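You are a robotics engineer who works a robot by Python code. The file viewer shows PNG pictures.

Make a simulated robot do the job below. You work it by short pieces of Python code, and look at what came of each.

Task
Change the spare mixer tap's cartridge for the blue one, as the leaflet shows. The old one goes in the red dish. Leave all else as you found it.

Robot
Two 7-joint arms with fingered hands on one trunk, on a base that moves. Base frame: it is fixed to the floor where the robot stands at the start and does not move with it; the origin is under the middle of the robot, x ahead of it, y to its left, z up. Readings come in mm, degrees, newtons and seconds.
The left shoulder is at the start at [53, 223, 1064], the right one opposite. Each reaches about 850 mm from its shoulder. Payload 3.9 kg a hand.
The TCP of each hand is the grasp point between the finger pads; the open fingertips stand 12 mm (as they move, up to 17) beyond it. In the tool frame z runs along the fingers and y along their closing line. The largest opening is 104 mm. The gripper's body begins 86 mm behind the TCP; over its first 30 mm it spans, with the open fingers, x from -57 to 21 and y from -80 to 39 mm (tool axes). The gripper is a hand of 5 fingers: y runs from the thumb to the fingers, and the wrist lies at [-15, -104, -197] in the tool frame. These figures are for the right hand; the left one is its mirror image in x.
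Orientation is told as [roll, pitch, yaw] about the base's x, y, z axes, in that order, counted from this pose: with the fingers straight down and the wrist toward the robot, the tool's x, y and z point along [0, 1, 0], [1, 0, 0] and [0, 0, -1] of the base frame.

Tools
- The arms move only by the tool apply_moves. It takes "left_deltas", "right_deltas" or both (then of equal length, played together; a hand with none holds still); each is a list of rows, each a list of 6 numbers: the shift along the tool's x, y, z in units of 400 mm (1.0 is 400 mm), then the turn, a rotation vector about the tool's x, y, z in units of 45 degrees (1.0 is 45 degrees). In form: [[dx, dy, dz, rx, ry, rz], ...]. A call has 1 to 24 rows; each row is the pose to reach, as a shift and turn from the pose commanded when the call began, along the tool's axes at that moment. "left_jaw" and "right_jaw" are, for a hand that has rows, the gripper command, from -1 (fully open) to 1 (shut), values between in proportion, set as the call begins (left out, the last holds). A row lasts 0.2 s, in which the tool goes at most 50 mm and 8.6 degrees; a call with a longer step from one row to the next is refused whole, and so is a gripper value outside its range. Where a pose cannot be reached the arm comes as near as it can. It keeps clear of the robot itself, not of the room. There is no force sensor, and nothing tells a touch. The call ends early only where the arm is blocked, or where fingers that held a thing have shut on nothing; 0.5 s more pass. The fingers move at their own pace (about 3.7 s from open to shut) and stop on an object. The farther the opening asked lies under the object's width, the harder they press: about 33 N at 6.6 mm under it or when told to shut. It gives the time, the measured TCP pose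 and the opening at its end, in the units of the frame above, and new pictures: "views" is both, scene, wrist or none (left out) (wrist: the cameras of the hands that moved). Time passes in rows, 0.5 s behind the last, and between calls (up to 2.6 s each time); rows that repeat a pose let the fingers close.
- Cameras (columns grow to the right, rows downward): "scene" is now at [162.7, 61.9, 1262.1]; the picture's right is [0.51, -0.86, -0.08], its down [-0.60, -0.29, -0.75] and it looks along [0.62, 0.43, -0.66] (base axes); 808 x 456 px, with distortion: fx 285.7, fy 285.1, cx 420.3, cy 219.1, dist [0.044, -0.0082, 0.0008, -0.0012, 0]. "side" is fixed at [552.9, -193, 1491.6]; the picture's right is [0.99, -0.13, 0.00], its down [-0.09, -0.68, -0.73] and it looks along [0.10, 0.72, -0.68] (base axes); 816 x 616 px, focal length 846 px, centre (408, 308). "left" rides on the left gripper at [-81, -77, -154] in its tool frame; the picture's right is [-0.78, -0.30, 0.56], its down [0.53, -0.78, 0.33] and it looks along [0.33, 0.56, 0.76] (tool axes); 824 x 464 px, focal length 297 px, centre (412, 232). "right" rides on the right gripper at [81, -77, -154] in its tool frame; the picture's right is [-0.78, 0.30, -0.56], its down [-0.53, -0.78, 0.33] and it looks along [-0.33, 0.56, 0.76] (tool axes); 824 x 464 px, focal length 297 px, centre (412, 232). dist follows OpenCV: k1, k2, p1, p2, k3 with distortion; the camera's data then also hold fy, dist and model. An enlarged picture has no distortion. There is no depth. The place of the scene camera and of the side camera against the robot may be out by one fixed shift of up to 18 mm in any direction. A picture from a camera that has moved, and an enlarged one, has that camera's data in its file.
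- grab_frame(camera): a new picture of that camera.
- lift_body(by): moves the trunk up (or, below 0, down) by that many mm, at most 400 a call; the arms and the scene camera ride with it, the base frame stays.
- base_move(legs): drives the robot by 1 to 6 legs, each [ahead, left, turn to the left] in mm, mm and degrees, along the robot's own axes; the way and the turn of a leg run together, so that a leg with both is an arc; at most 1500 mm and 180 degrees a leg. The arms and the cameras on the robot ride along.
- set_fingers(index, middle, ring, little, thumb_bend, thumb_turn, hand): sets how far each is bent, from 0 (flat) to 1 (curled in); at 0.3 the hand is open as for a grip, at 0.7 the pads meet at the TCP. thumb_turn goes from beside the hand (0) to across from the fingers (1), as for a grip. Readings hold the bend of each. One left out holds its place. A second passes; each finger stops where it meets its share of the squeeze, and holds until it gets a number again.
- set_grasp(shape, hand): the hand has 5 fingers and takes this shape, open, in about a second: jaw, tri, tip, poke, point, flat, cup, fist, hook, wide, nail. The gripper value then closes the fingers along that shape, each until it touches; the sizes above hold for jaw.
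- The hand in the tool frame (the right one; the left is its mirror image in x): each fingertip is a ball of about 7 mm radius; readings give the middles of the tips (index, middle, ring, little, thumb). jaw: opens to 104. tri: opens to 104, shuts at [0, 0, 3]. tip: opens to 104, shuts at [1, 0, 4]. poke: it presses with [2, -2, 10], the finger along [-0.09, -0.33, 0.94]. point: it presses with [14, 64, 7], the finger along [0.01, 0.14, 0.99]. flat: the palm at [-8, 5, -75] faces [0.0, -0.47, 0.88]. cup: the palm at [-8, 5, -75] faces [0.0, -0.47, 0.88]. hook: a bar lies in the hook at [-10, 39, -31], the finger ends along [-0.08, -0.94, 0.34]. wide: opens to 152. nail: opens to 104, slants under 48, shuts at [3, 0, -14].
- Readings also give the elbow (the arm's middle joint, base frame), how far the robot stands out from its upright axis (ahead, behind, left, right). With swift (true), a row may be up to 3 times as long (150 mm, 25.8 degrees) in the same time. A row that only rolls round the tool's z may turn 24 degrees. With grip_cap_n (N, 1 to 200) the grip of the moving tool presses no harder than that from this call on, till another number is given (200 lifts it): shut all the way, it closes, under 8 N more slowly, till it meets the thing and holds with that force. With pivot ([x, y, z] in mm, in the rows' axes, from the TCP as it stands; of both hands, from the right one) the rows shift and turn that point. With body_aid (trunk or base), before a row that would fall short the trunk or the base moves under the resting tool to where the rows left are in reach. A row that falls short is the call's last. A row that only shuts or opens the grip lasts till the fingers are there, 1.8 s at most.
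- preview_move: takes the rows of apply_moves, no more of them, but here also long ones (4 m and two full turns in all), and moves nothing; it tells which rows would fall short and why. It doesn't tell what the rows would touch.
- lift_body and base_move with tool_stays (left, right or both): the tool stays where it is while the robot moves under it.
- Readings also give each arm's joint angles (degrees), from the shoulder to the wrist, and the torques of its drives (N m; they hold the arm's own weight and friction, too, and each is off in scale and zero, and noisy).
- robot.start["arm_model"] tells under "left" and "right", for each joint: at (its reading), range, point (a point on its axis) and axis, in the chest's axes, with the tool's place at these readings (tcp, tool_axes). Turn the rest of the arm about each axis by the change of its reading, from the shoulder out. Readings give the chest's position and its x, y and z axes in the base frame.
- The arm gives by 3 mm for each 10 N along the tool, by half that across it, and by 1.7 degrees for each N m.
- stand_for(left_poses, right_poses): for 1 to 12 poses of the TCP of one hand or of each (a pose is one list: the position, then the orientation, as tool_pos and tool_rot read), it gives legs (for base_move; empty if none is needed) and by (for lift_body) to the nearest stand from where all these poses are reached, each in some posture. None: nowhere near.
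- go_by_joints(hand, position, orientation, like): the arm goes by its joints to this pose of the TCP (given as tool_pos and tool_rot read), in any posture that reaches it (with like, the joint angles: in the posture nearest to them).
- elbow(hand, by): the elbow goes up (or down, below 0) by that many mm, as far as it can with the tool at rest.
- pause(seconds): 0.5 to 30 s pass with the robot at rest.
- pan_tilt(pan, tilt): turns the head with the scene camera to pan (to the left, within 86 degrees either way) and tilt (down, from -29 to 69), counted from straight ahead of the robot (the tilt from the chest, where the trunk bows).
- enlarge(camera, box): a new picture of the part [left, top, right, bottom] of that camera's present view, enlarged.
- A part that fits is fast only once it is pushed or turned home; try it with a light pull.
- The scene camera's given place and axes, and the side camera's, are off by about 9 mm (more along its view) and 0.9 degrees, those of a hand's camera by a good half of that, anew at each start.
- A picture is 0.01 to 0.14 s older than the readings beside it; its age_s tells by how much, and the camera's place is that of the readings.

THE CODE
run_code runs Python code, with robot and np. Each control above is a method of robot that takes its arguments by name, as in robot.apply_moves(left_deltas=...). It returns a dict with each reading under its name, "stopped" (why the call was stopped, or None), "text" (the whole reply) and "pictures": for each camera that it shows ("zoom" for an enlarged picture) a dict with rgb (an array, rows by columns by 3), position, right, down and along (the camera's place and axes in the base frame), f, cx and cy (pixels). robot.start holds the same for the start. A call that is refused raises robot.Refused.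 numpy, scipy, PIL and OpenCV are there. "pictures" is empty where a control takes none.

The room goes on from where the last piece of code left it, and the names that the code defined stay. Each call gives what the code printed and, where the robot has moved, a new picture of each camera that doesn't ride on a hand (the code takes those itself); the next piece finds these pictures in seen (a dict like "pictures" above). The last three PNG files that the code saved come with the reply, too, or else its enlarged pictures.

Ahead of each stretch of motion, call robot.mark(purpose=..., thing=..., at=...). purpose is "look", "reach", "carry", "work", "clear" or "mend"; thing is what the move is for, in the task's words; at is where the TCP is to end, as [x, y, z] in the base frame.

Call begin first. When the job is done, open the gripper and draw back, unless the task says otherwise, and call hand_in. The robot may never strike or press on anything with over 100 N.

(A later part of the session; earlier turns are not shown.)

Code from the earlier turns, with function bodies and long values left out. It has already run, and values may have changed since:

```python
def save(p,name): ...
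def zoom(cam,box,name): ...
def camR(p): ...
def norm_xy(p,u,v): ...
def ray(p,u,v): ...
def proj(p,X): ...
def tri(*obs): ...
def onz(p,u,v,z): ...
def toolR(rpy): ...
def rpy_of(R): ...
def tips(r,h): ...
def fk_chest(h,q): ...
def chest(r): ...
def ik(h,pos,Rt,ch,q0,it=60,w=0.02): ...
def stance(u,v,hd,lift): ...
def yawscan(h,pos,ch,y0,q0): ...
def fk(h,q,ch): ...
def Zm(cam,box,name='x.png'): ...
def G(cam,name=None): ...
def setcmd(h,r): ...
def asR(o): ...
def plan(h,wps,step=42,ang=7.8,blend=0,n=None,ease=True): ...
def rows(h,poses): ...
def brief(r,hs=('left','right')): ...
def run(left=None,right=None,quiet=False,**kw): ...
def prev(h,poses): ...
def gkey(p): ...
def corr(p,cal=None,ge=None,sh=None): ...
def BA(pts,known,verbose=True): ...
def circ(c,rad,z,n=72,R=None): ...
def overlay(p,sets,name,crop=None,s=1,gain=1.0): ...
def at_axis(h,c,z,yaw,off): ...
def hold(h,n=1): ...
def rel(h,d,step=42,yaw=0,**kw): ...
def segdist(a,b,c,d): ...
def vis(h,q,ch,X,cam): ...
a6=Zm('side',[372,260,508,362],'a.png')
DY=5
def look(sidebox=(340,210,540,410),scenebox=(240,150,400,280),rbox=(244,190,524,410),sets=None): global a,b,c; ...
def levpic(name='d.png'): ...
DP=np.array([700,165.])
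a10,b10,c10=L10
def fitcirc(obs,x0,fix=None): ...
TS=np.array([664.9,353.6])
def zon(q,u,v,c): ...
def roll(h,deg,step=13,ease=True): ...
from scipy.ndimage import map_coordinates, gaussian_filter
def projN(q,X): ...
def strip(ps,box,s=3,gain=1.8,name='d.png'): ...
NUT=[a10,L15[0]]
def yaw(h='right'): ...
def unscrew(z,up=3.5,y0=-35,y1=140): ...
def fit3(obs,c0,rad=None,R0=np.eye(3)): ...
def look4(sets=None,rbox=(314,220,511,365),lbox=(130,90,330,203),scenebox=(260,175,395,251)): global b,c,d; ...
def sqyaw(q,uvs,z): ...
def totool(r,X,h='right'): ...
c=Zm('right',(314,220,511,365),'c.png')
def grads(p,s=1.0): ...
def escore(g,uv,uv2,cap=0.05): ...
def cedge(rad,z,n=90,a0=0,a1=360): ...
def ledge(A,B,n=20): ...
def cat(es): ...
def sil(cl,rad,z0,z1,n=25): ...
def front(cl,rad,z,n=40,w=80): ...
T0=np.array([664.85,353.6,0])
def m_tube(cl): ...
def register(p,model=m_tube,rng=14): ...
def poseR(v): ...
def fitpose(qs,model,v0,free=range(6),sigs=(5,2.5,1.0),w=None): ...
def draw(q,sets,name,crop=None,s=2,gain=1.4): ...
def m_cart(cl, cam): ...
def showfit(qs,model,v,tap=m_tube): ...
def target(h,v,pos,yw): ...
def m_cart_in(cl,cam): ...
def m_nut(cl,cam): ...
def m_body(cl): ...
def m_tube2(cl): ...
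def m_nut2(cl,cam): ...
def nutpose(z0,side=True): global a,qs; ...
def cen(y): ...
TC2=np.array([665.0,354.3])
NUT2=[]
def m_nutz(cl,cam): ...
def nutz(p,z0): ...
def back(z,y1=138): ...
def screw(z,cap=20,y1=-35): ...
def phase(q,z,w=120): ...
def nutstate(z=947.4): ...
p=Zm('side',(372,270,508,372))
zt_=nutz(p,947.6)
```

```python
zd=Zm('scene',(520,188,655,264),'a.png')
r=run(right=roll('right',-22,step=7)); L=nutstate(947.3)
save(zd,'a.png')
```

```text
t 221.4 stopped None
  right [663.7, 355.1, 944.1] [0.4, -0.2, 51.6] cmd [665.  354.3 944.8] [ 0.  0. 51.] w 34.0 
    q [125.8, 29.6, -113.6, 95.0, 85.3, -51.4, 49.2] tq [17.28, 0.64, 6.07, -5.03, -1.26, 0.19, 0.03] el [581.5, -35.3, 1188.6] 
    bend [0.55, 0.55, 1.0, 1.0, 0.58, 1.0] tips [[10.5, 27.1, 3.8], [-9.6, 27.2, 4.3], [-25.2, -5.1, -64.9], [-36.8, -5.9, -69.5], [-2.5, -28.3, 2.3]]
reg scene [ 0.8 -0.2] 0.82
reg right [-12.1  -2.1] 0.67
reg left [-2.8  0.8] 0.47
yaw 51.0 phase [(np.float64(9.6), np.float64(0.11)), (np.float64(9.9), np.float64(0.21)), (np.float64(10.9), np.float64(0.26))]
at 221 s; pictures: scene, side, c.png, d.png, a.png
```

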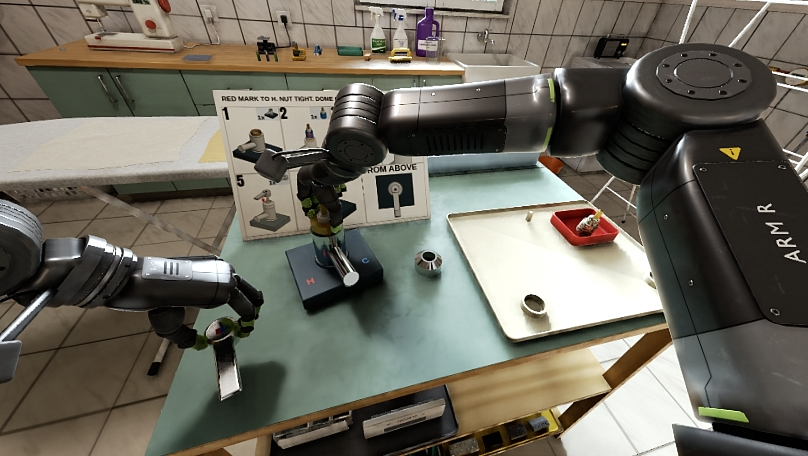

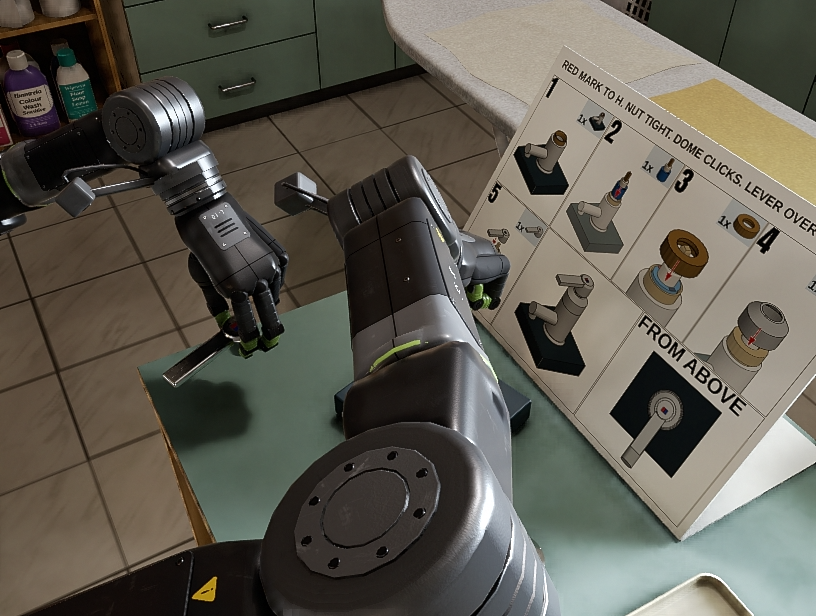

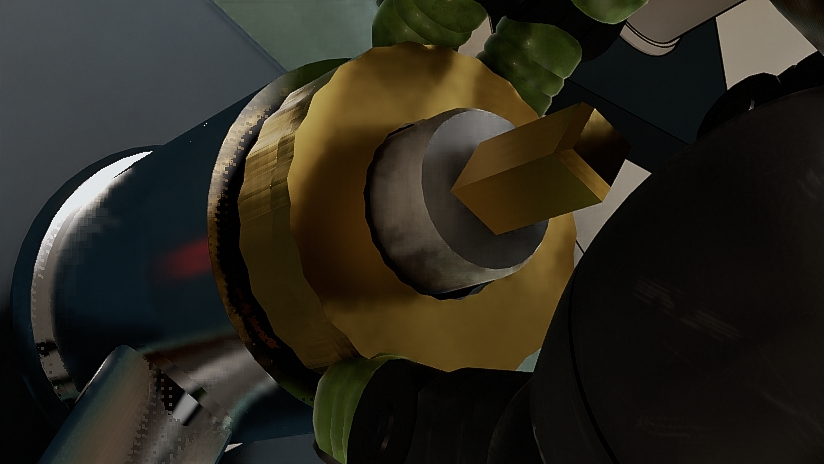

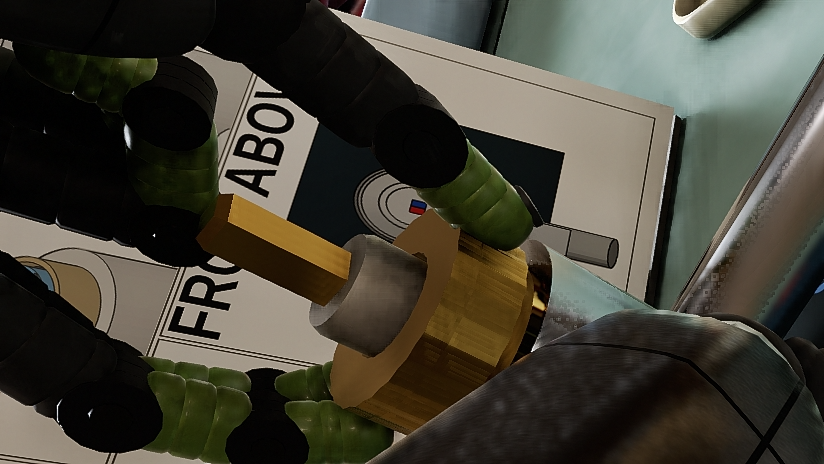

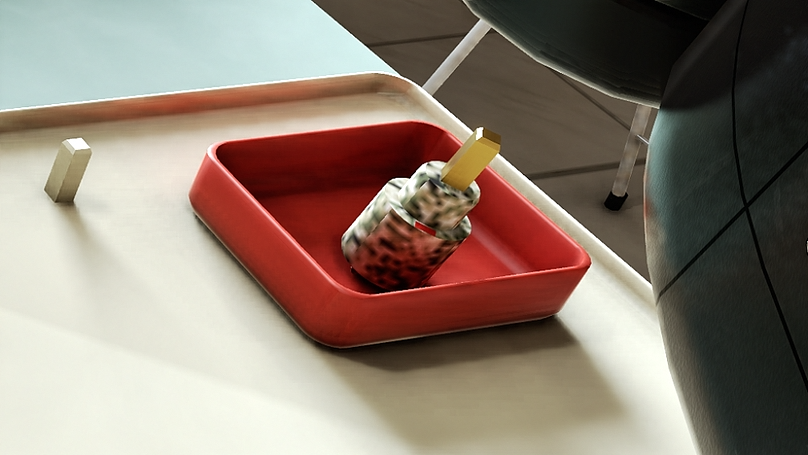

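```python
r=run(right=roll('right',-11,step=5)); L=nutstate(947.3)
a=Zm('side',(310,260,560,500),'a.png')
```

```text
t 222.7 stopped None
  right [663.9, 355.1, 944.1] [0.2, -0.2, 40.5] cmd [665.  354.3 944.8] [ 0.  0. 40.] w 33.9 
    q [127.3, 27.1, -114.9, 96.0, 80.8, -56.5, 64.1] tq [17.0, 1.5, 5.49, -5.65, -1.28, -0.49, 0.02] el [575.4, -22.2, 1198.6] 
    bend [0.55, 0.55, 1.0, 1.0, 0.58, 1.0] tips [[10.5, 27.1, 3.8], [-9.6, 27.2, 4.3], [-26.6, -4.8, -66.2], [-36.5, -4.6, -71.2], [-2.5, -28.3, 2.3]]
reg scene [ 0.8 -0.5] 0.79
reg right [-9.1 -2.7] 0.63
reg left [-3.6  0.1] 0.47
yaw 40.0 phase [(np.float64(1.3), np.float64(0.05)), (np.float64(14.5), np.float64(0.23)), (np.float64(14.7), np.float64(0.11))]
at 223 s; pictures: scene, side, c.png, d.png, a.png
```

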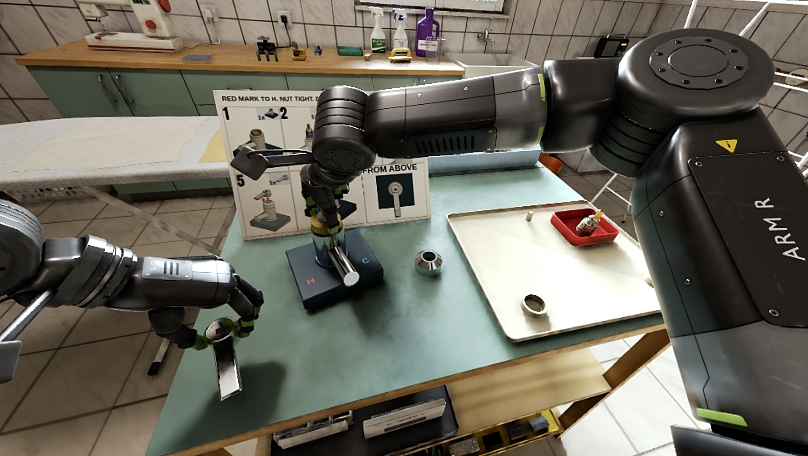

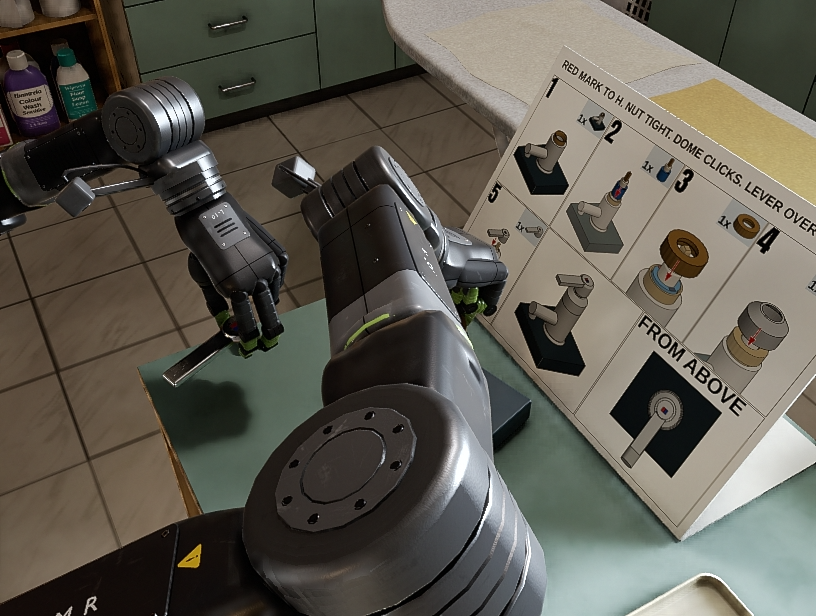

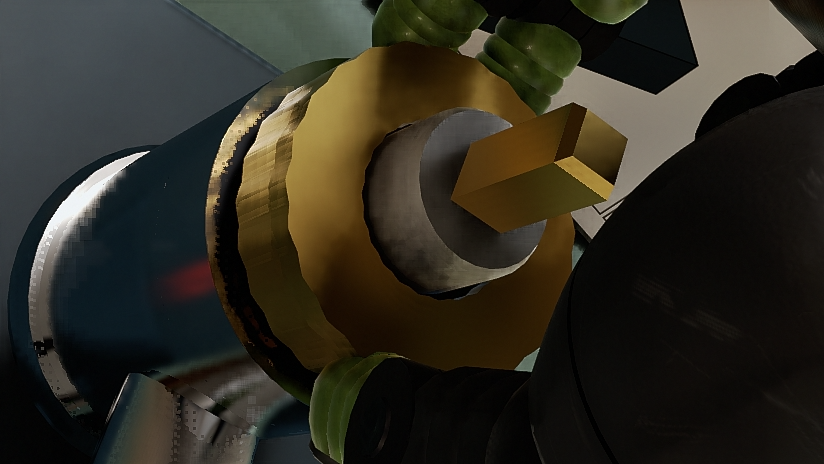

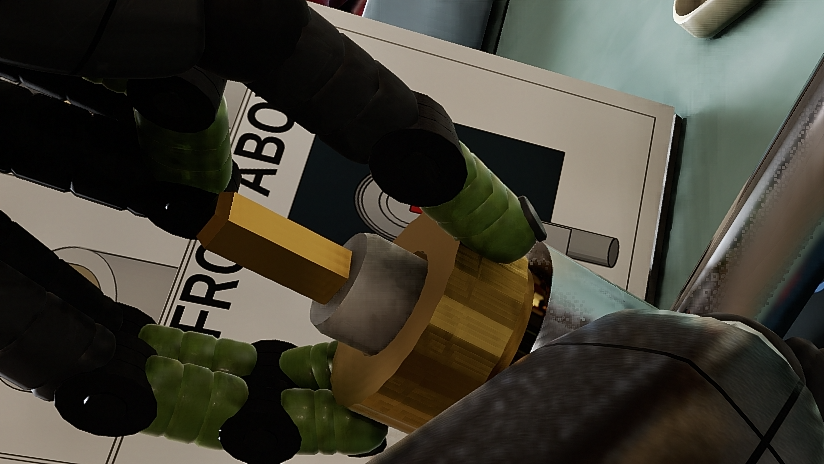

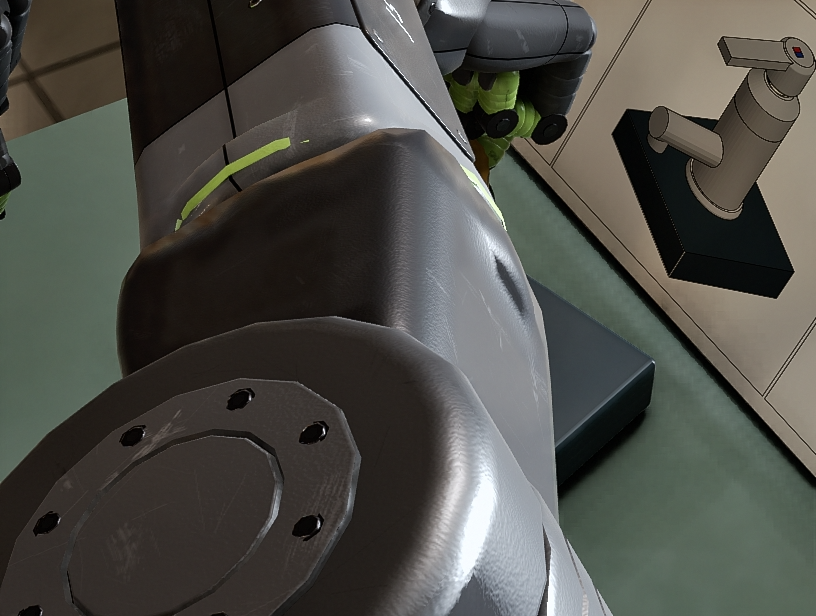

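```python
r=run(right=roll('right',-19,step=6)); L=nutstate(947.2)
```

```text
t 224.0 stopped None
  right [665.6, 356.9, 945.7] [0.1, 0.1, 22.2] cmd [665.  354.3 944.8] [ 0.  0. 21.] w 33.5 
    q [128.5, 21.4, -116.6, 94.3, 79.3, -66.2, 83.8] tq [16.59, 1.77, 4.58, -5.53, -1.04, -0.96, 0.31] el [567.4, 6.2, 1212.0] 
    bend [0.55, 0.55, 1.0, 1.0, 0.58, 1.0] tips [[7.4, 26.9, 3.9], [-7.9, 26.9, 4.4], [-26.6, -4.8, -66.2], [-36.5, -4.6, -71.2], [-5.4, -28.9, 2.0]]
reg scene [ 0.5 -1. ] 0.85
reg right [-4.7  0.5] 0.64
reg left [-3.9  0. ] 0.46
yaw 21.0 phase [(np.float64(4.6), np.float64(0.16)), (np.float64(2.6), np.float64(0.06)), (np.float64(5.3), np.float64(0.19))]
at 224 s; pictures: scene, side, b.png, c.png, d.png
```

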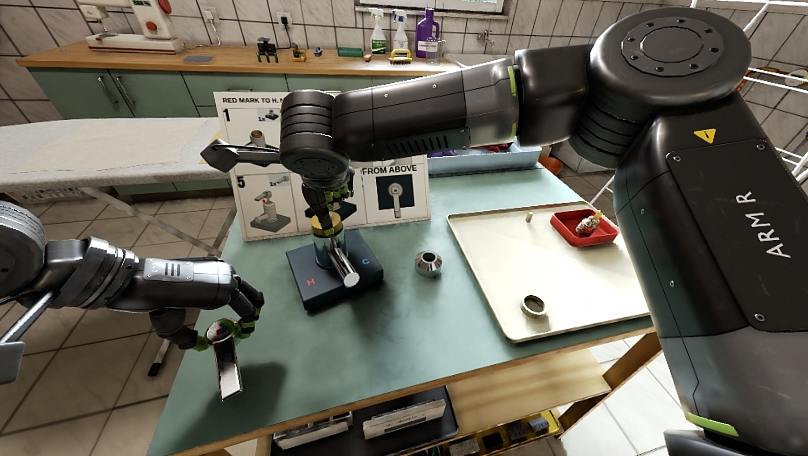

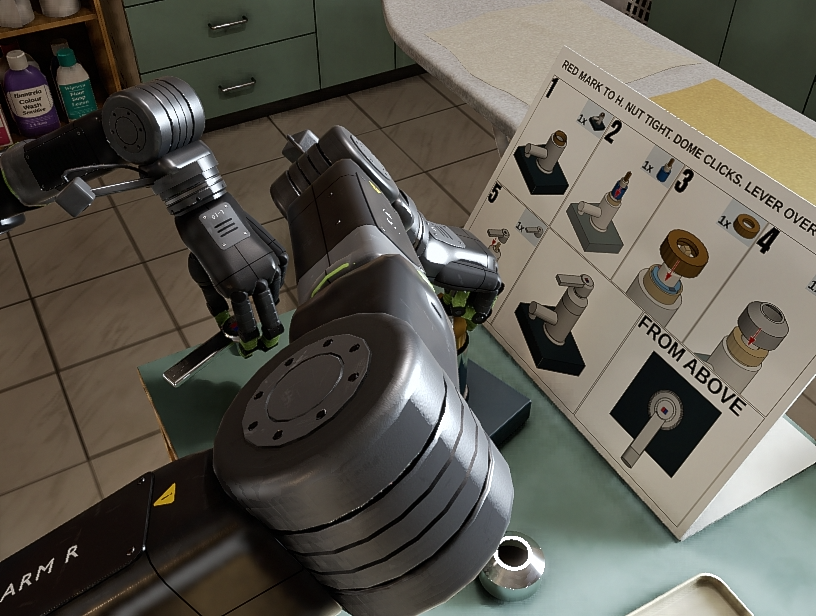

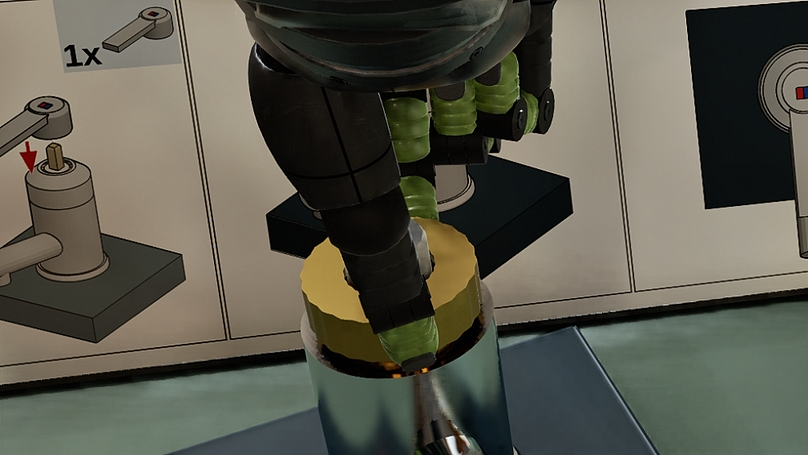

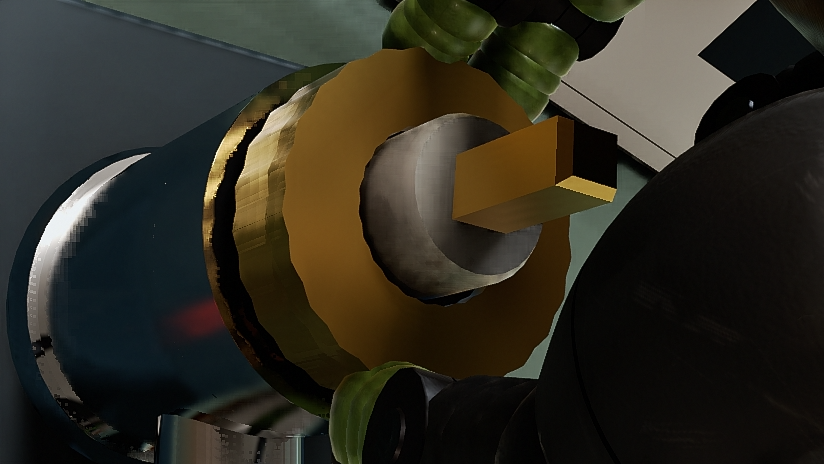

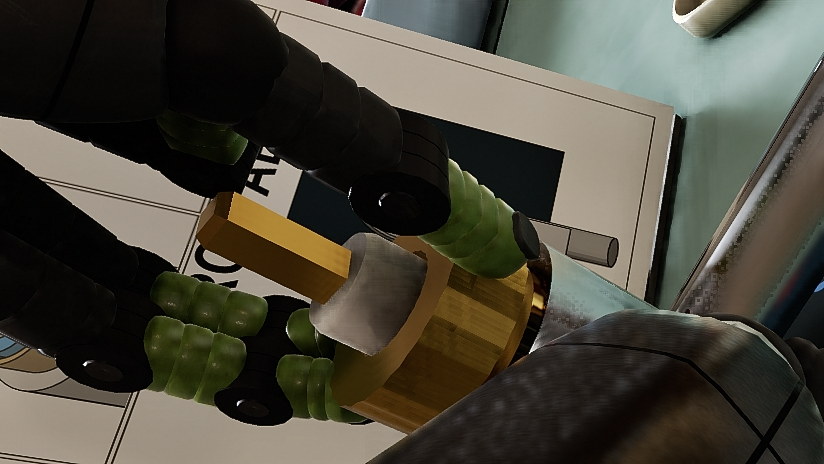

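```python
Lp=L
r=run(right=roll('right',-8,step=4)); L=nutstate(947.2)
strip([Lp[0],L[0]],(280,200,520,400),3,1.3,'a.png')
```

```text
t 225.1 stopped None
  right [666.1, 353.1, 944.7] [0.0, 0.2, 14.1] cmd [665.  354.3 944.8] [ 0.  0. 13.] w 33.2 
    q [129.1, 18.7, -117.6, 92.7, 80.7, -70.5, 90.9] tq [14.54, 0.57, 5.44, -4.27, -0.46, 0.13, 0.46] el [560.8, 15.8, 1220.3] 
    bend [0.55, 0.56, 1.0, 1.0, 0.58, 1.0] tips [[8.1, 27.0, 4.3], [-8.5, 25.6, 4.1], [-26.6, -4.8, -66.2], [-36.5, -4.6, -71.2], [-4.4, -29.0, 2.8]]
reg scene [ 0.9 -1.1] 0.87
reg right [-2.2  0.5] 0.67
reg left [-3.   0.4] 0.46
yaw 13.0 phase [(np.float64(1.9), np.float64(0.1)), (np.float64(14.7), np.float64(0.07)), (np.float64(1.0), np.float64(0.15))]
at 225 s; pictures: scene, side, c.png, d.png, a.png
```

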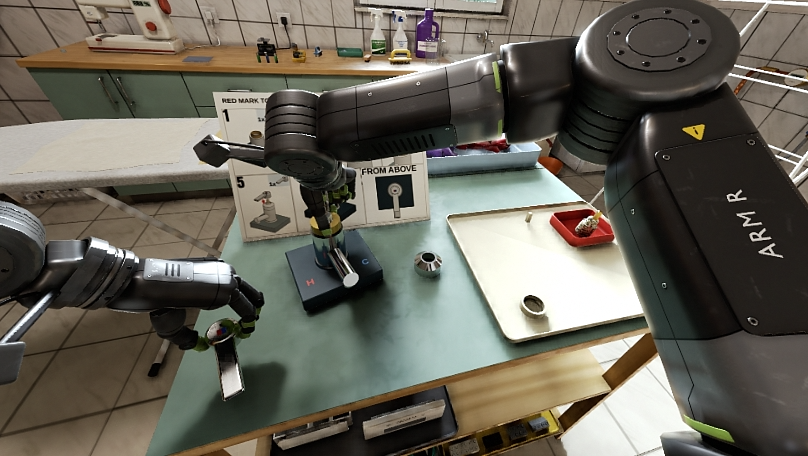

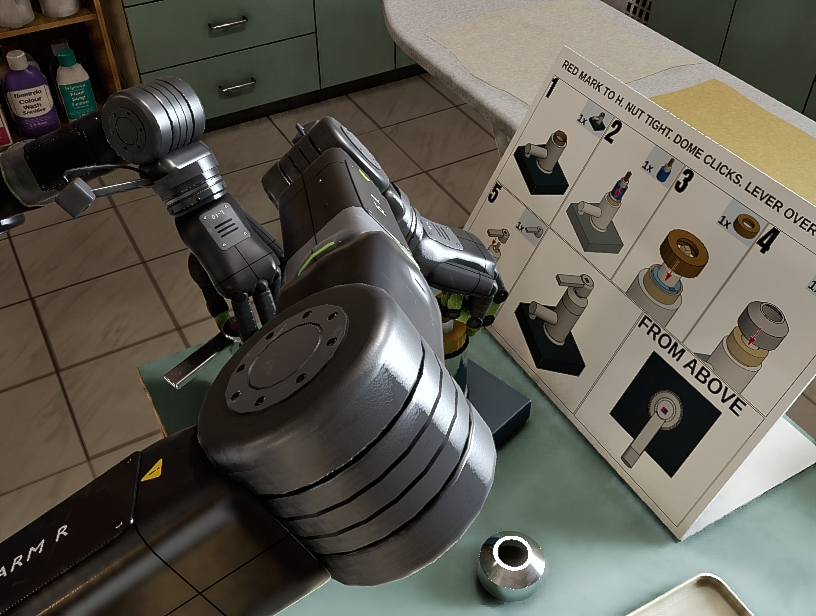

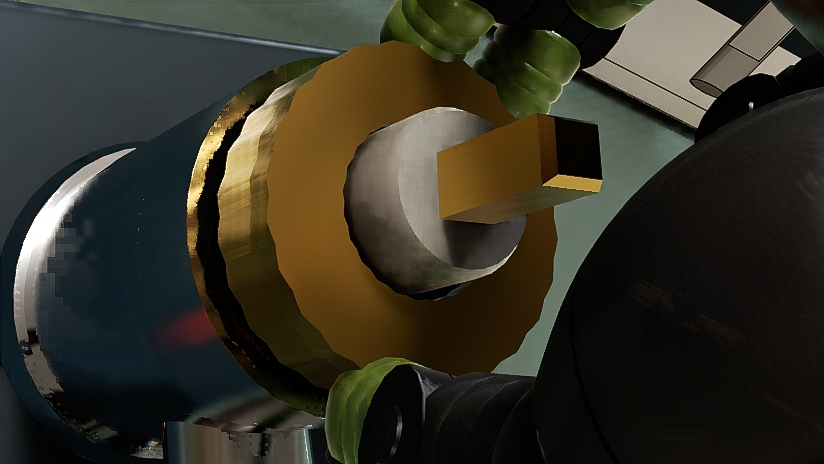

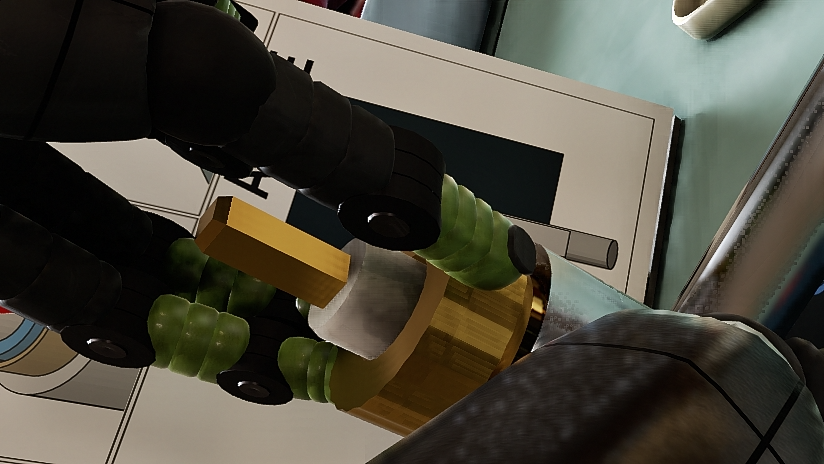

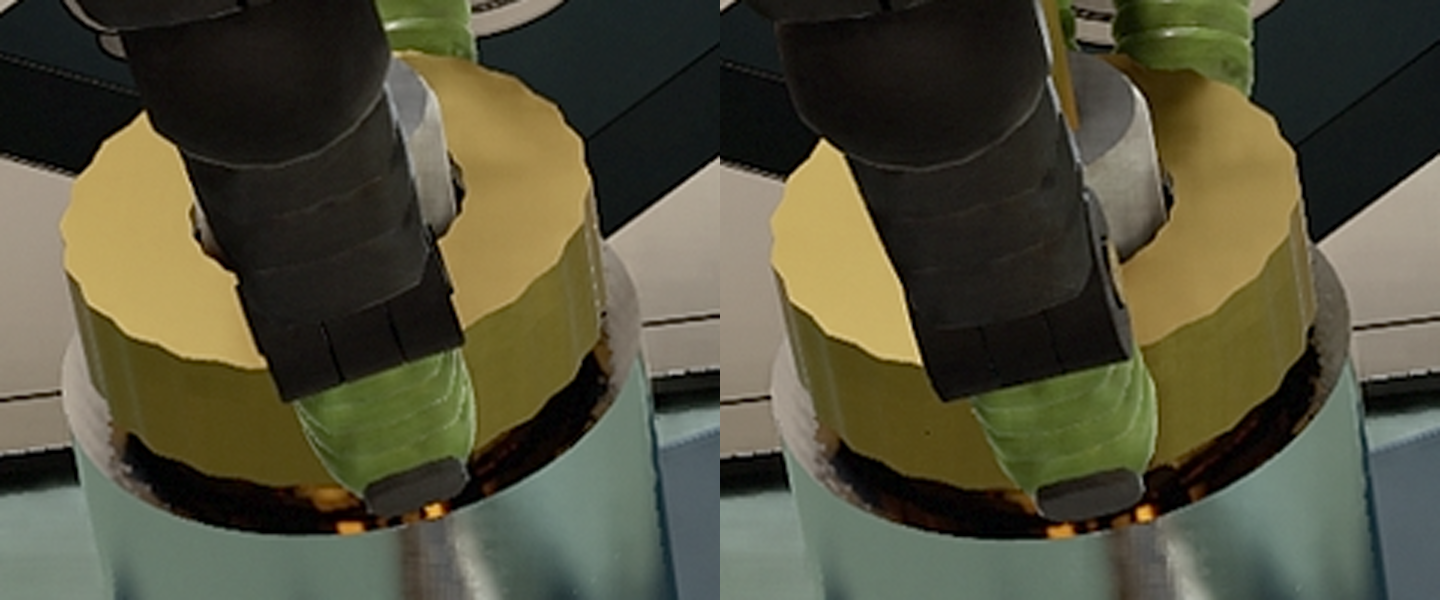

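```python
Lp=L
r=run(right=rel('right',[0,0,-1.0],yaw=-11,ang=4)); L=nutstate(947.15)
strip([Lp[0],L[0]],(280,200,520,400),3,1.3,'a.png')
```

```text
t 226.4 stopped None
  right [666.1, 351.5, 946.2] [-0.3, 0.2, 3.1] cmd [665.  354.3 943.8] [0. 0. 2.] w 32.2 
    q [128.8, 15.1, -117.7, 89.3, 82.8, -76.9, 99.3] tq [13.42, -1.1, 5.2, -4.44, -0.46, 1.02, 0.74] el [558.4, 38.2, 1218.9] 
    bend [0.55, 0.57, 1.0, 1.0, 0.58, 1.0] tips [[8.8, 26.7, 4.7], [-9.6, 25.2, 4.2], [-26.6, -4.8, -66.2], [-36.5, -4.6, -71.2], [-5.0, -29.0, 1.7]]
reg scene [ 0.3 -1.4] 0.9
reg right [-16.3   5.6] 0.69
reg left [-0.3 -2.4] 0.45
yaw 2.0 phase [(np.float64(10.4), np.float64(0.07)), (np.float64(13.2), np.float64(0.19)), (np.float64(11.9), np.float64(0.17))]
at 226 s; pictures: scene, side, c.png, d.png, a.png
```

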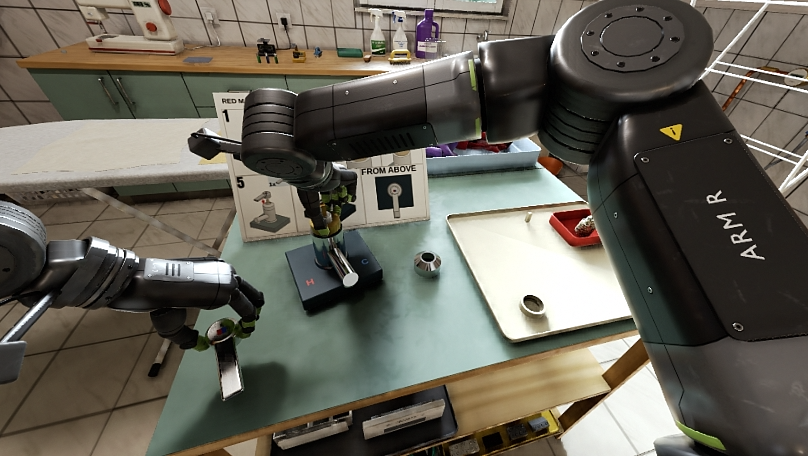

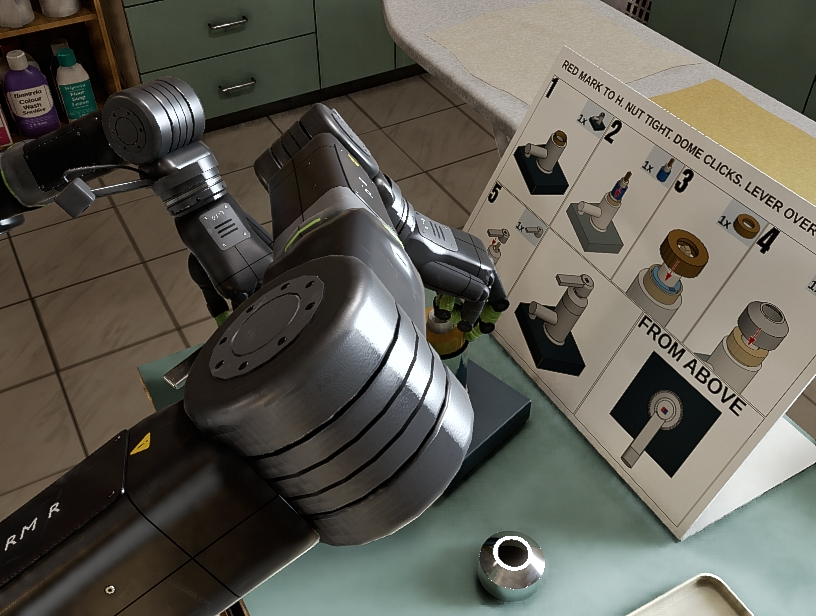

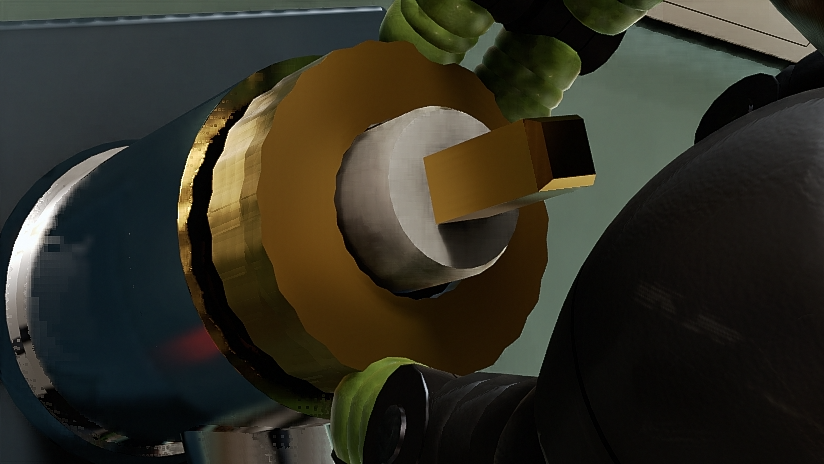

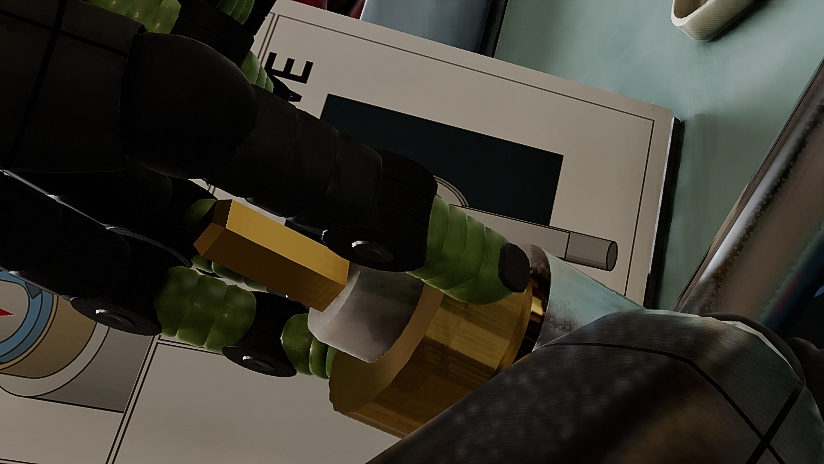

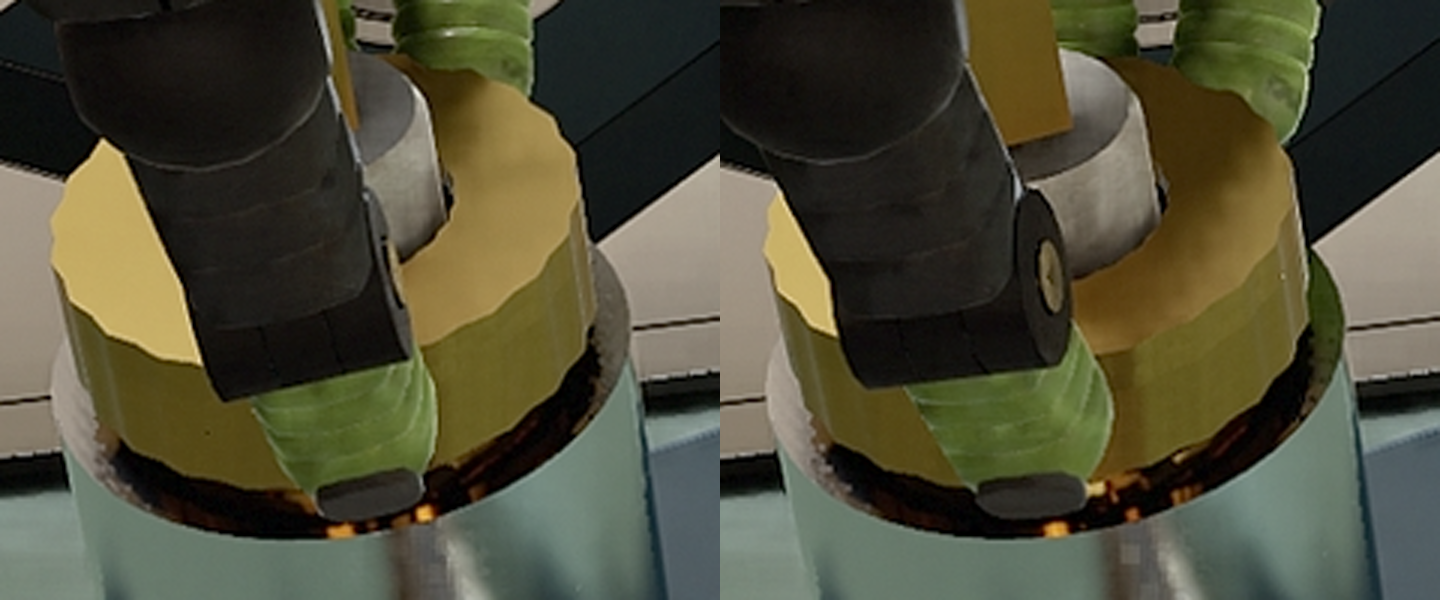

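```python
zd=Zm('side',(445,514,581,616),'d.png')
robot.mark(purpose='clear',thing='nut',at=[665,354,1015])
r=run(right=hold('right'),right_jaw=-0.42,quiet=True)
robot.mark(purpose='reach',thing='dome',at=[700,165,834])
pl=plan('right',[([665,354.3,1018],DY,25),([682,255,1005],DY),([*DP,890],DY),([*DP,835],DY,20)],blend=0.8)
t=prev('right',pl)
if t.startswith('every'): r=run(right=pl)
L40=look(sidebox=(372,270,508,372),scenebox=(270,190,480,310)); r40=r; a40=a
print('nut top',nutz(a,947.3),phase(corr(a),947.15,60))
strip([a10,a],(220,120,600,560),1.8,1.3,'a.png'); strip([c10,c],(330,40,600,380),2,1.3,'c.png')
```

```text
13 every row is in reach
right fingertips at the last pose, as now bent (base frame): [[743.0, 178.0, 831.0], [745.0, 160.0, 831.0], [695.0, 140.0, 892.0], [695.0, 128.0, 898.0], [655.0, 161.0, 832.0]]
t 231.5 stopped None
  right [698.9, 165.5, 835.6] [-0.1, 0.2, 5.1] cmd [700. 165. 835.] [0. 0. 5.] w 74.6 
    q [121.0, 49.5, -123.8, 116.4, 56.8, -71.6, 100.3] tq [12.83, -2.23, 5.61, -1.77, -0.73, -0.31, -0.09] el [583.4, -142.8, 1136.6] 
    bend [0.41, 0.41, 0.95, 0.96, 0.42, 0.99] tips [[8.7, 43.6, 3.8], [-9.1, 43.7, 3.7], [-25.4, -7.3, -55.9], [-36.4, -8.0, -62.2], [-0.1, -44.9, 2.6]]
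nut top 947.28 (np.float64(12.7), np.float64(0.24))
at 232 s; pictures: scene, side, b.png, a.png, c.png
```

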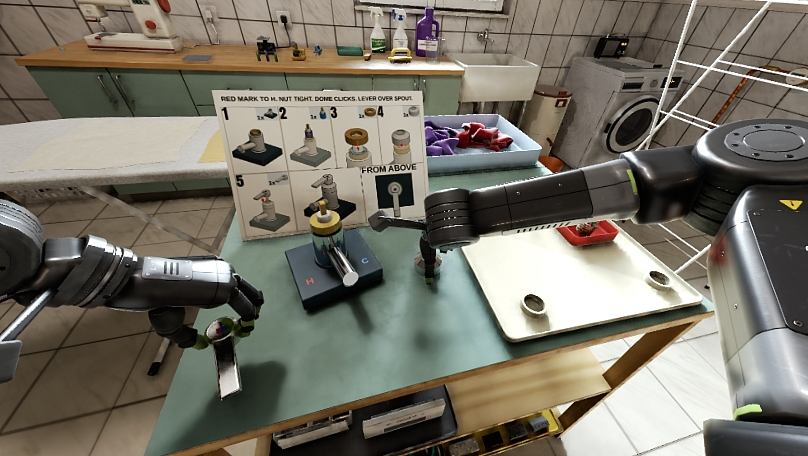

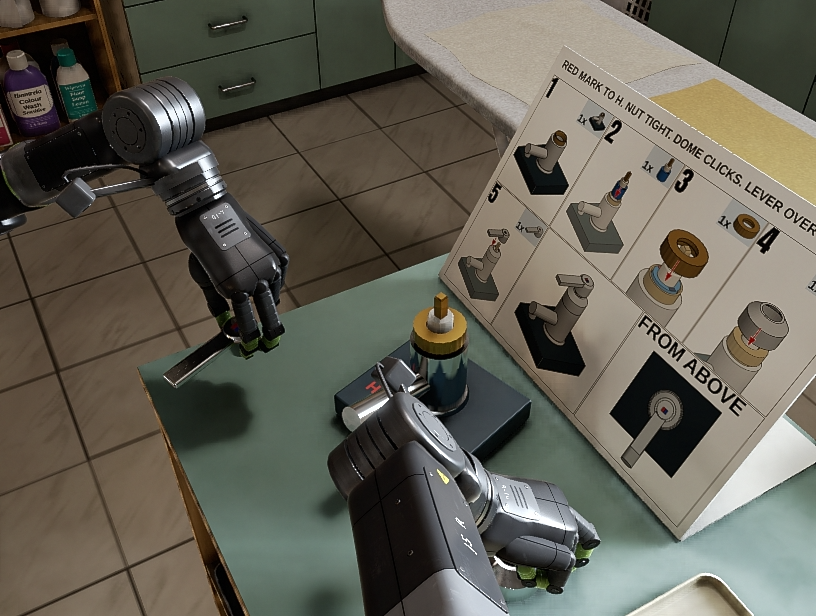

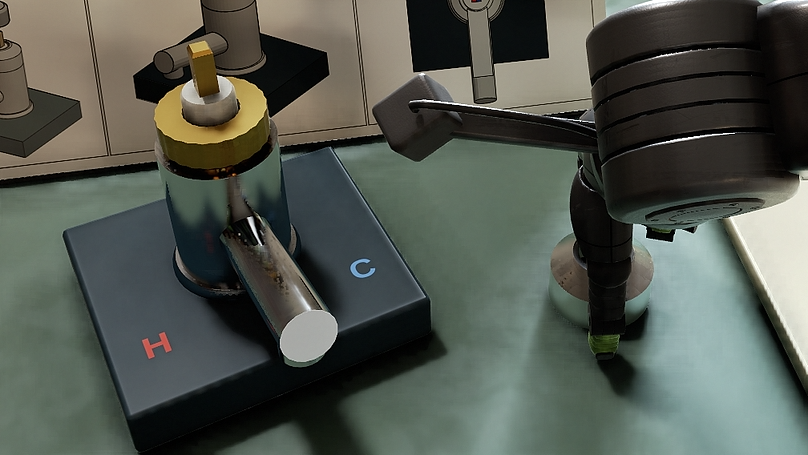

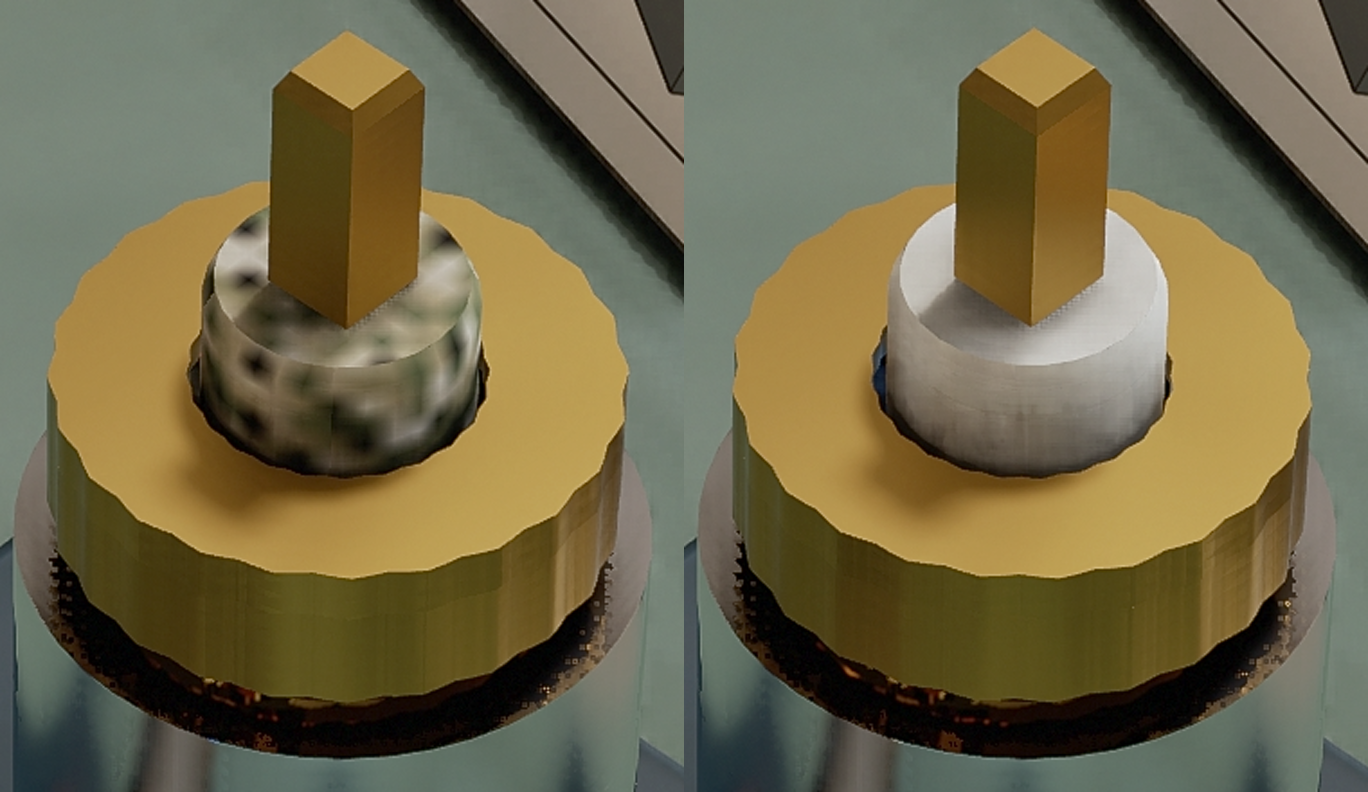

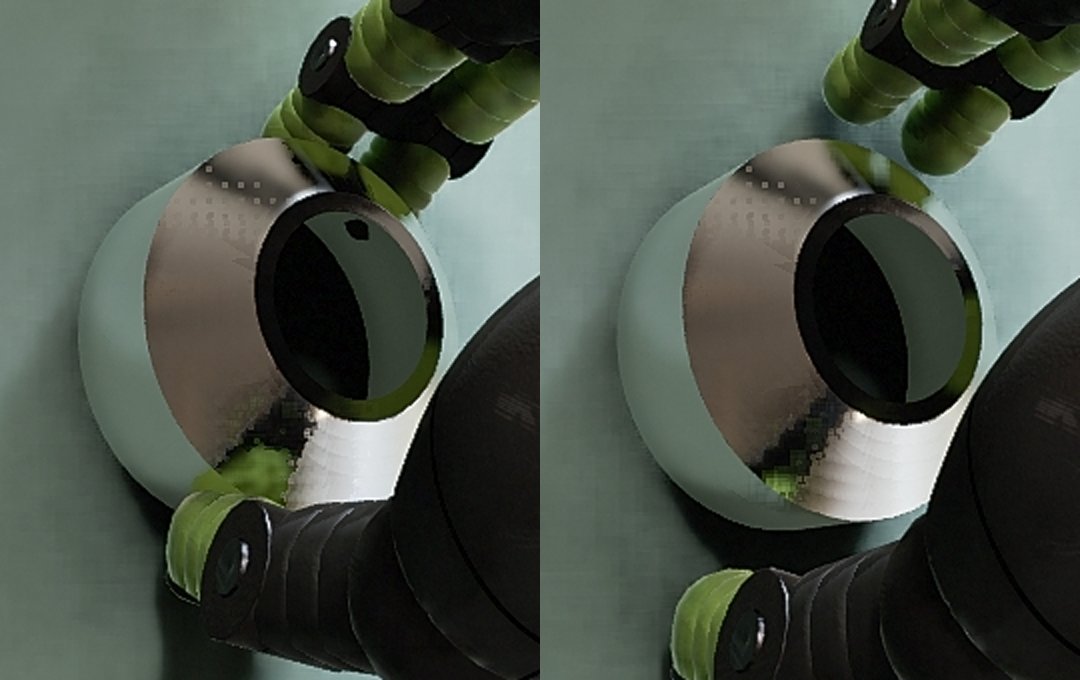

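```python
r=run(right=hold('right'),right_jaw=1,grip_cap_n=22)
robot.mark(purpose='carry',thing='dome',at=[664,354,943])
if 38<r['right_gripper_width']<52:
    pl=plan('right',[([*DP,885],DY,25),([682,255,1012],DY),([664.3,353,1026],DY),([664.3,353,972],DY,14)],blend=0.8)
    t=prev('right',pl)
    if t.startswith('every'): r=run(right=pl)
print(fitcirc([(corr(a6),[(303,329),(517,329),(410,404),(335,381),(485,381)])],[*TS,960,16],fix=[1]),fitcirc([(corr(a6),[(323,329),(497,329),(410,389),(348,371),(472,371)])],[*TS,960,13],fix=[1]),fitcirc([(corr(a6),[(228,378),(589,378),(408,505),(280,467),(536,467)])],[*TS,949,28],fix=[1]))
def m_dome(cl,cam):
    es=sil(cl,27.95,0,21,20)+[front(cl,27.95,0,50),front(cl,27.95,21.1,50),cedge(16.4,31.9,60)]
    if cam!='left': es.append(cedge(13.4,31.9,50))
    return cat(es)
def m_bodynut(cl): return cat([front(cl,27.95,928.3,80,110),front(cl,25,932.2,40,70),front(cl,25,947.3,40,70)]+sil(cl,27.95,890,928))
r41=r; L41=look4(lbox=(100,70,300,203),scenebox=(260,168,395,244))
qs=[register(p,m_bodynut) for p in L41]
v=fitpose(qs,m_dome,[664.5,353.5,957,0,0,0],free=range(5)); showfit(qs,m_dome,v,m_bodynut)
```

```text
t 233.5 stopped None
  right [699.0, 165.5, 835.7] [-0.1, 0.2, 5.1] cmd [700. 165. 835.] [0. 0. 5.] w 44.3 
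    q [121.0, 49.5, -123.8, 116.4, 56.8, -71.6, 100.3] tq [12.66, -2.28, 5.62, -1.73, -0.7, -0.3, -0.12] el [583.4, -142.8, 1136.6] 
    bend [0.51, 0.53, 0.99, 1.0, 0.55, 1.0] tips [[9.2, 32.4, 3.6], [-8.9, 29.7, 4.0], [-25.7, -7.7, -60.8], [-35.1, -6.6, -67.2], [0.4, -31.8, 2.8]]
13 every row is in reach
right fingertips at the last pose, as now bent (base frame): [[695.0, 365.0, 968.0], [695.0, 347.0, 968.0], [660.0, 328.0, 1033.0], [660.0, 317.0, 1039.0], [632.0, 351.0, 969.0]]
t 237.3 stopped None
  right [663.4, 352.7, 972.6] [-0.2, 0.1, 5.1] cmd [664.3 353.  972. ] [0. 0. 5.] w 43.6 
    q [127.4, 17.6, -110.3, 89.2, 80.4, -82.3, 95.1] tq [16.01, 1.35, 5.44, -3.57, -0.79, -0.24, -0.06] el [565.0, 29.3, 1212.8] 
    bend [0.51, 0.53, 1.0, 1.0, 0.55, 1.0] tips [[9.2, 32.4, 3.6], [-8.9, 29.7, 4.0], [-24.5, -3.8, -65.1], [-37.1, -5.2, -69.7], [0.4, -31.8, 2.8]]
(array([664.88, 353.6 , 959.52,  16.41]), np.float64(0.28)) (array([664.89, 353.6 , 959.56,  13.37]), np.float64(0.12)) (array([664.78, 353.6 , 949.41,  27.97]), np.float64(0.34))
reg scene [ 0.4 -2. ] 0.86
reg right [ 1.3 -2.6] 0.75
reg left [-1.7 -1.3] 0.56
pose [663.49 355.27 957.86   0.41   1.11   0.  ] 447.2
at 237 s; pictures: scene, side, a.png, b.png, c.png
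```

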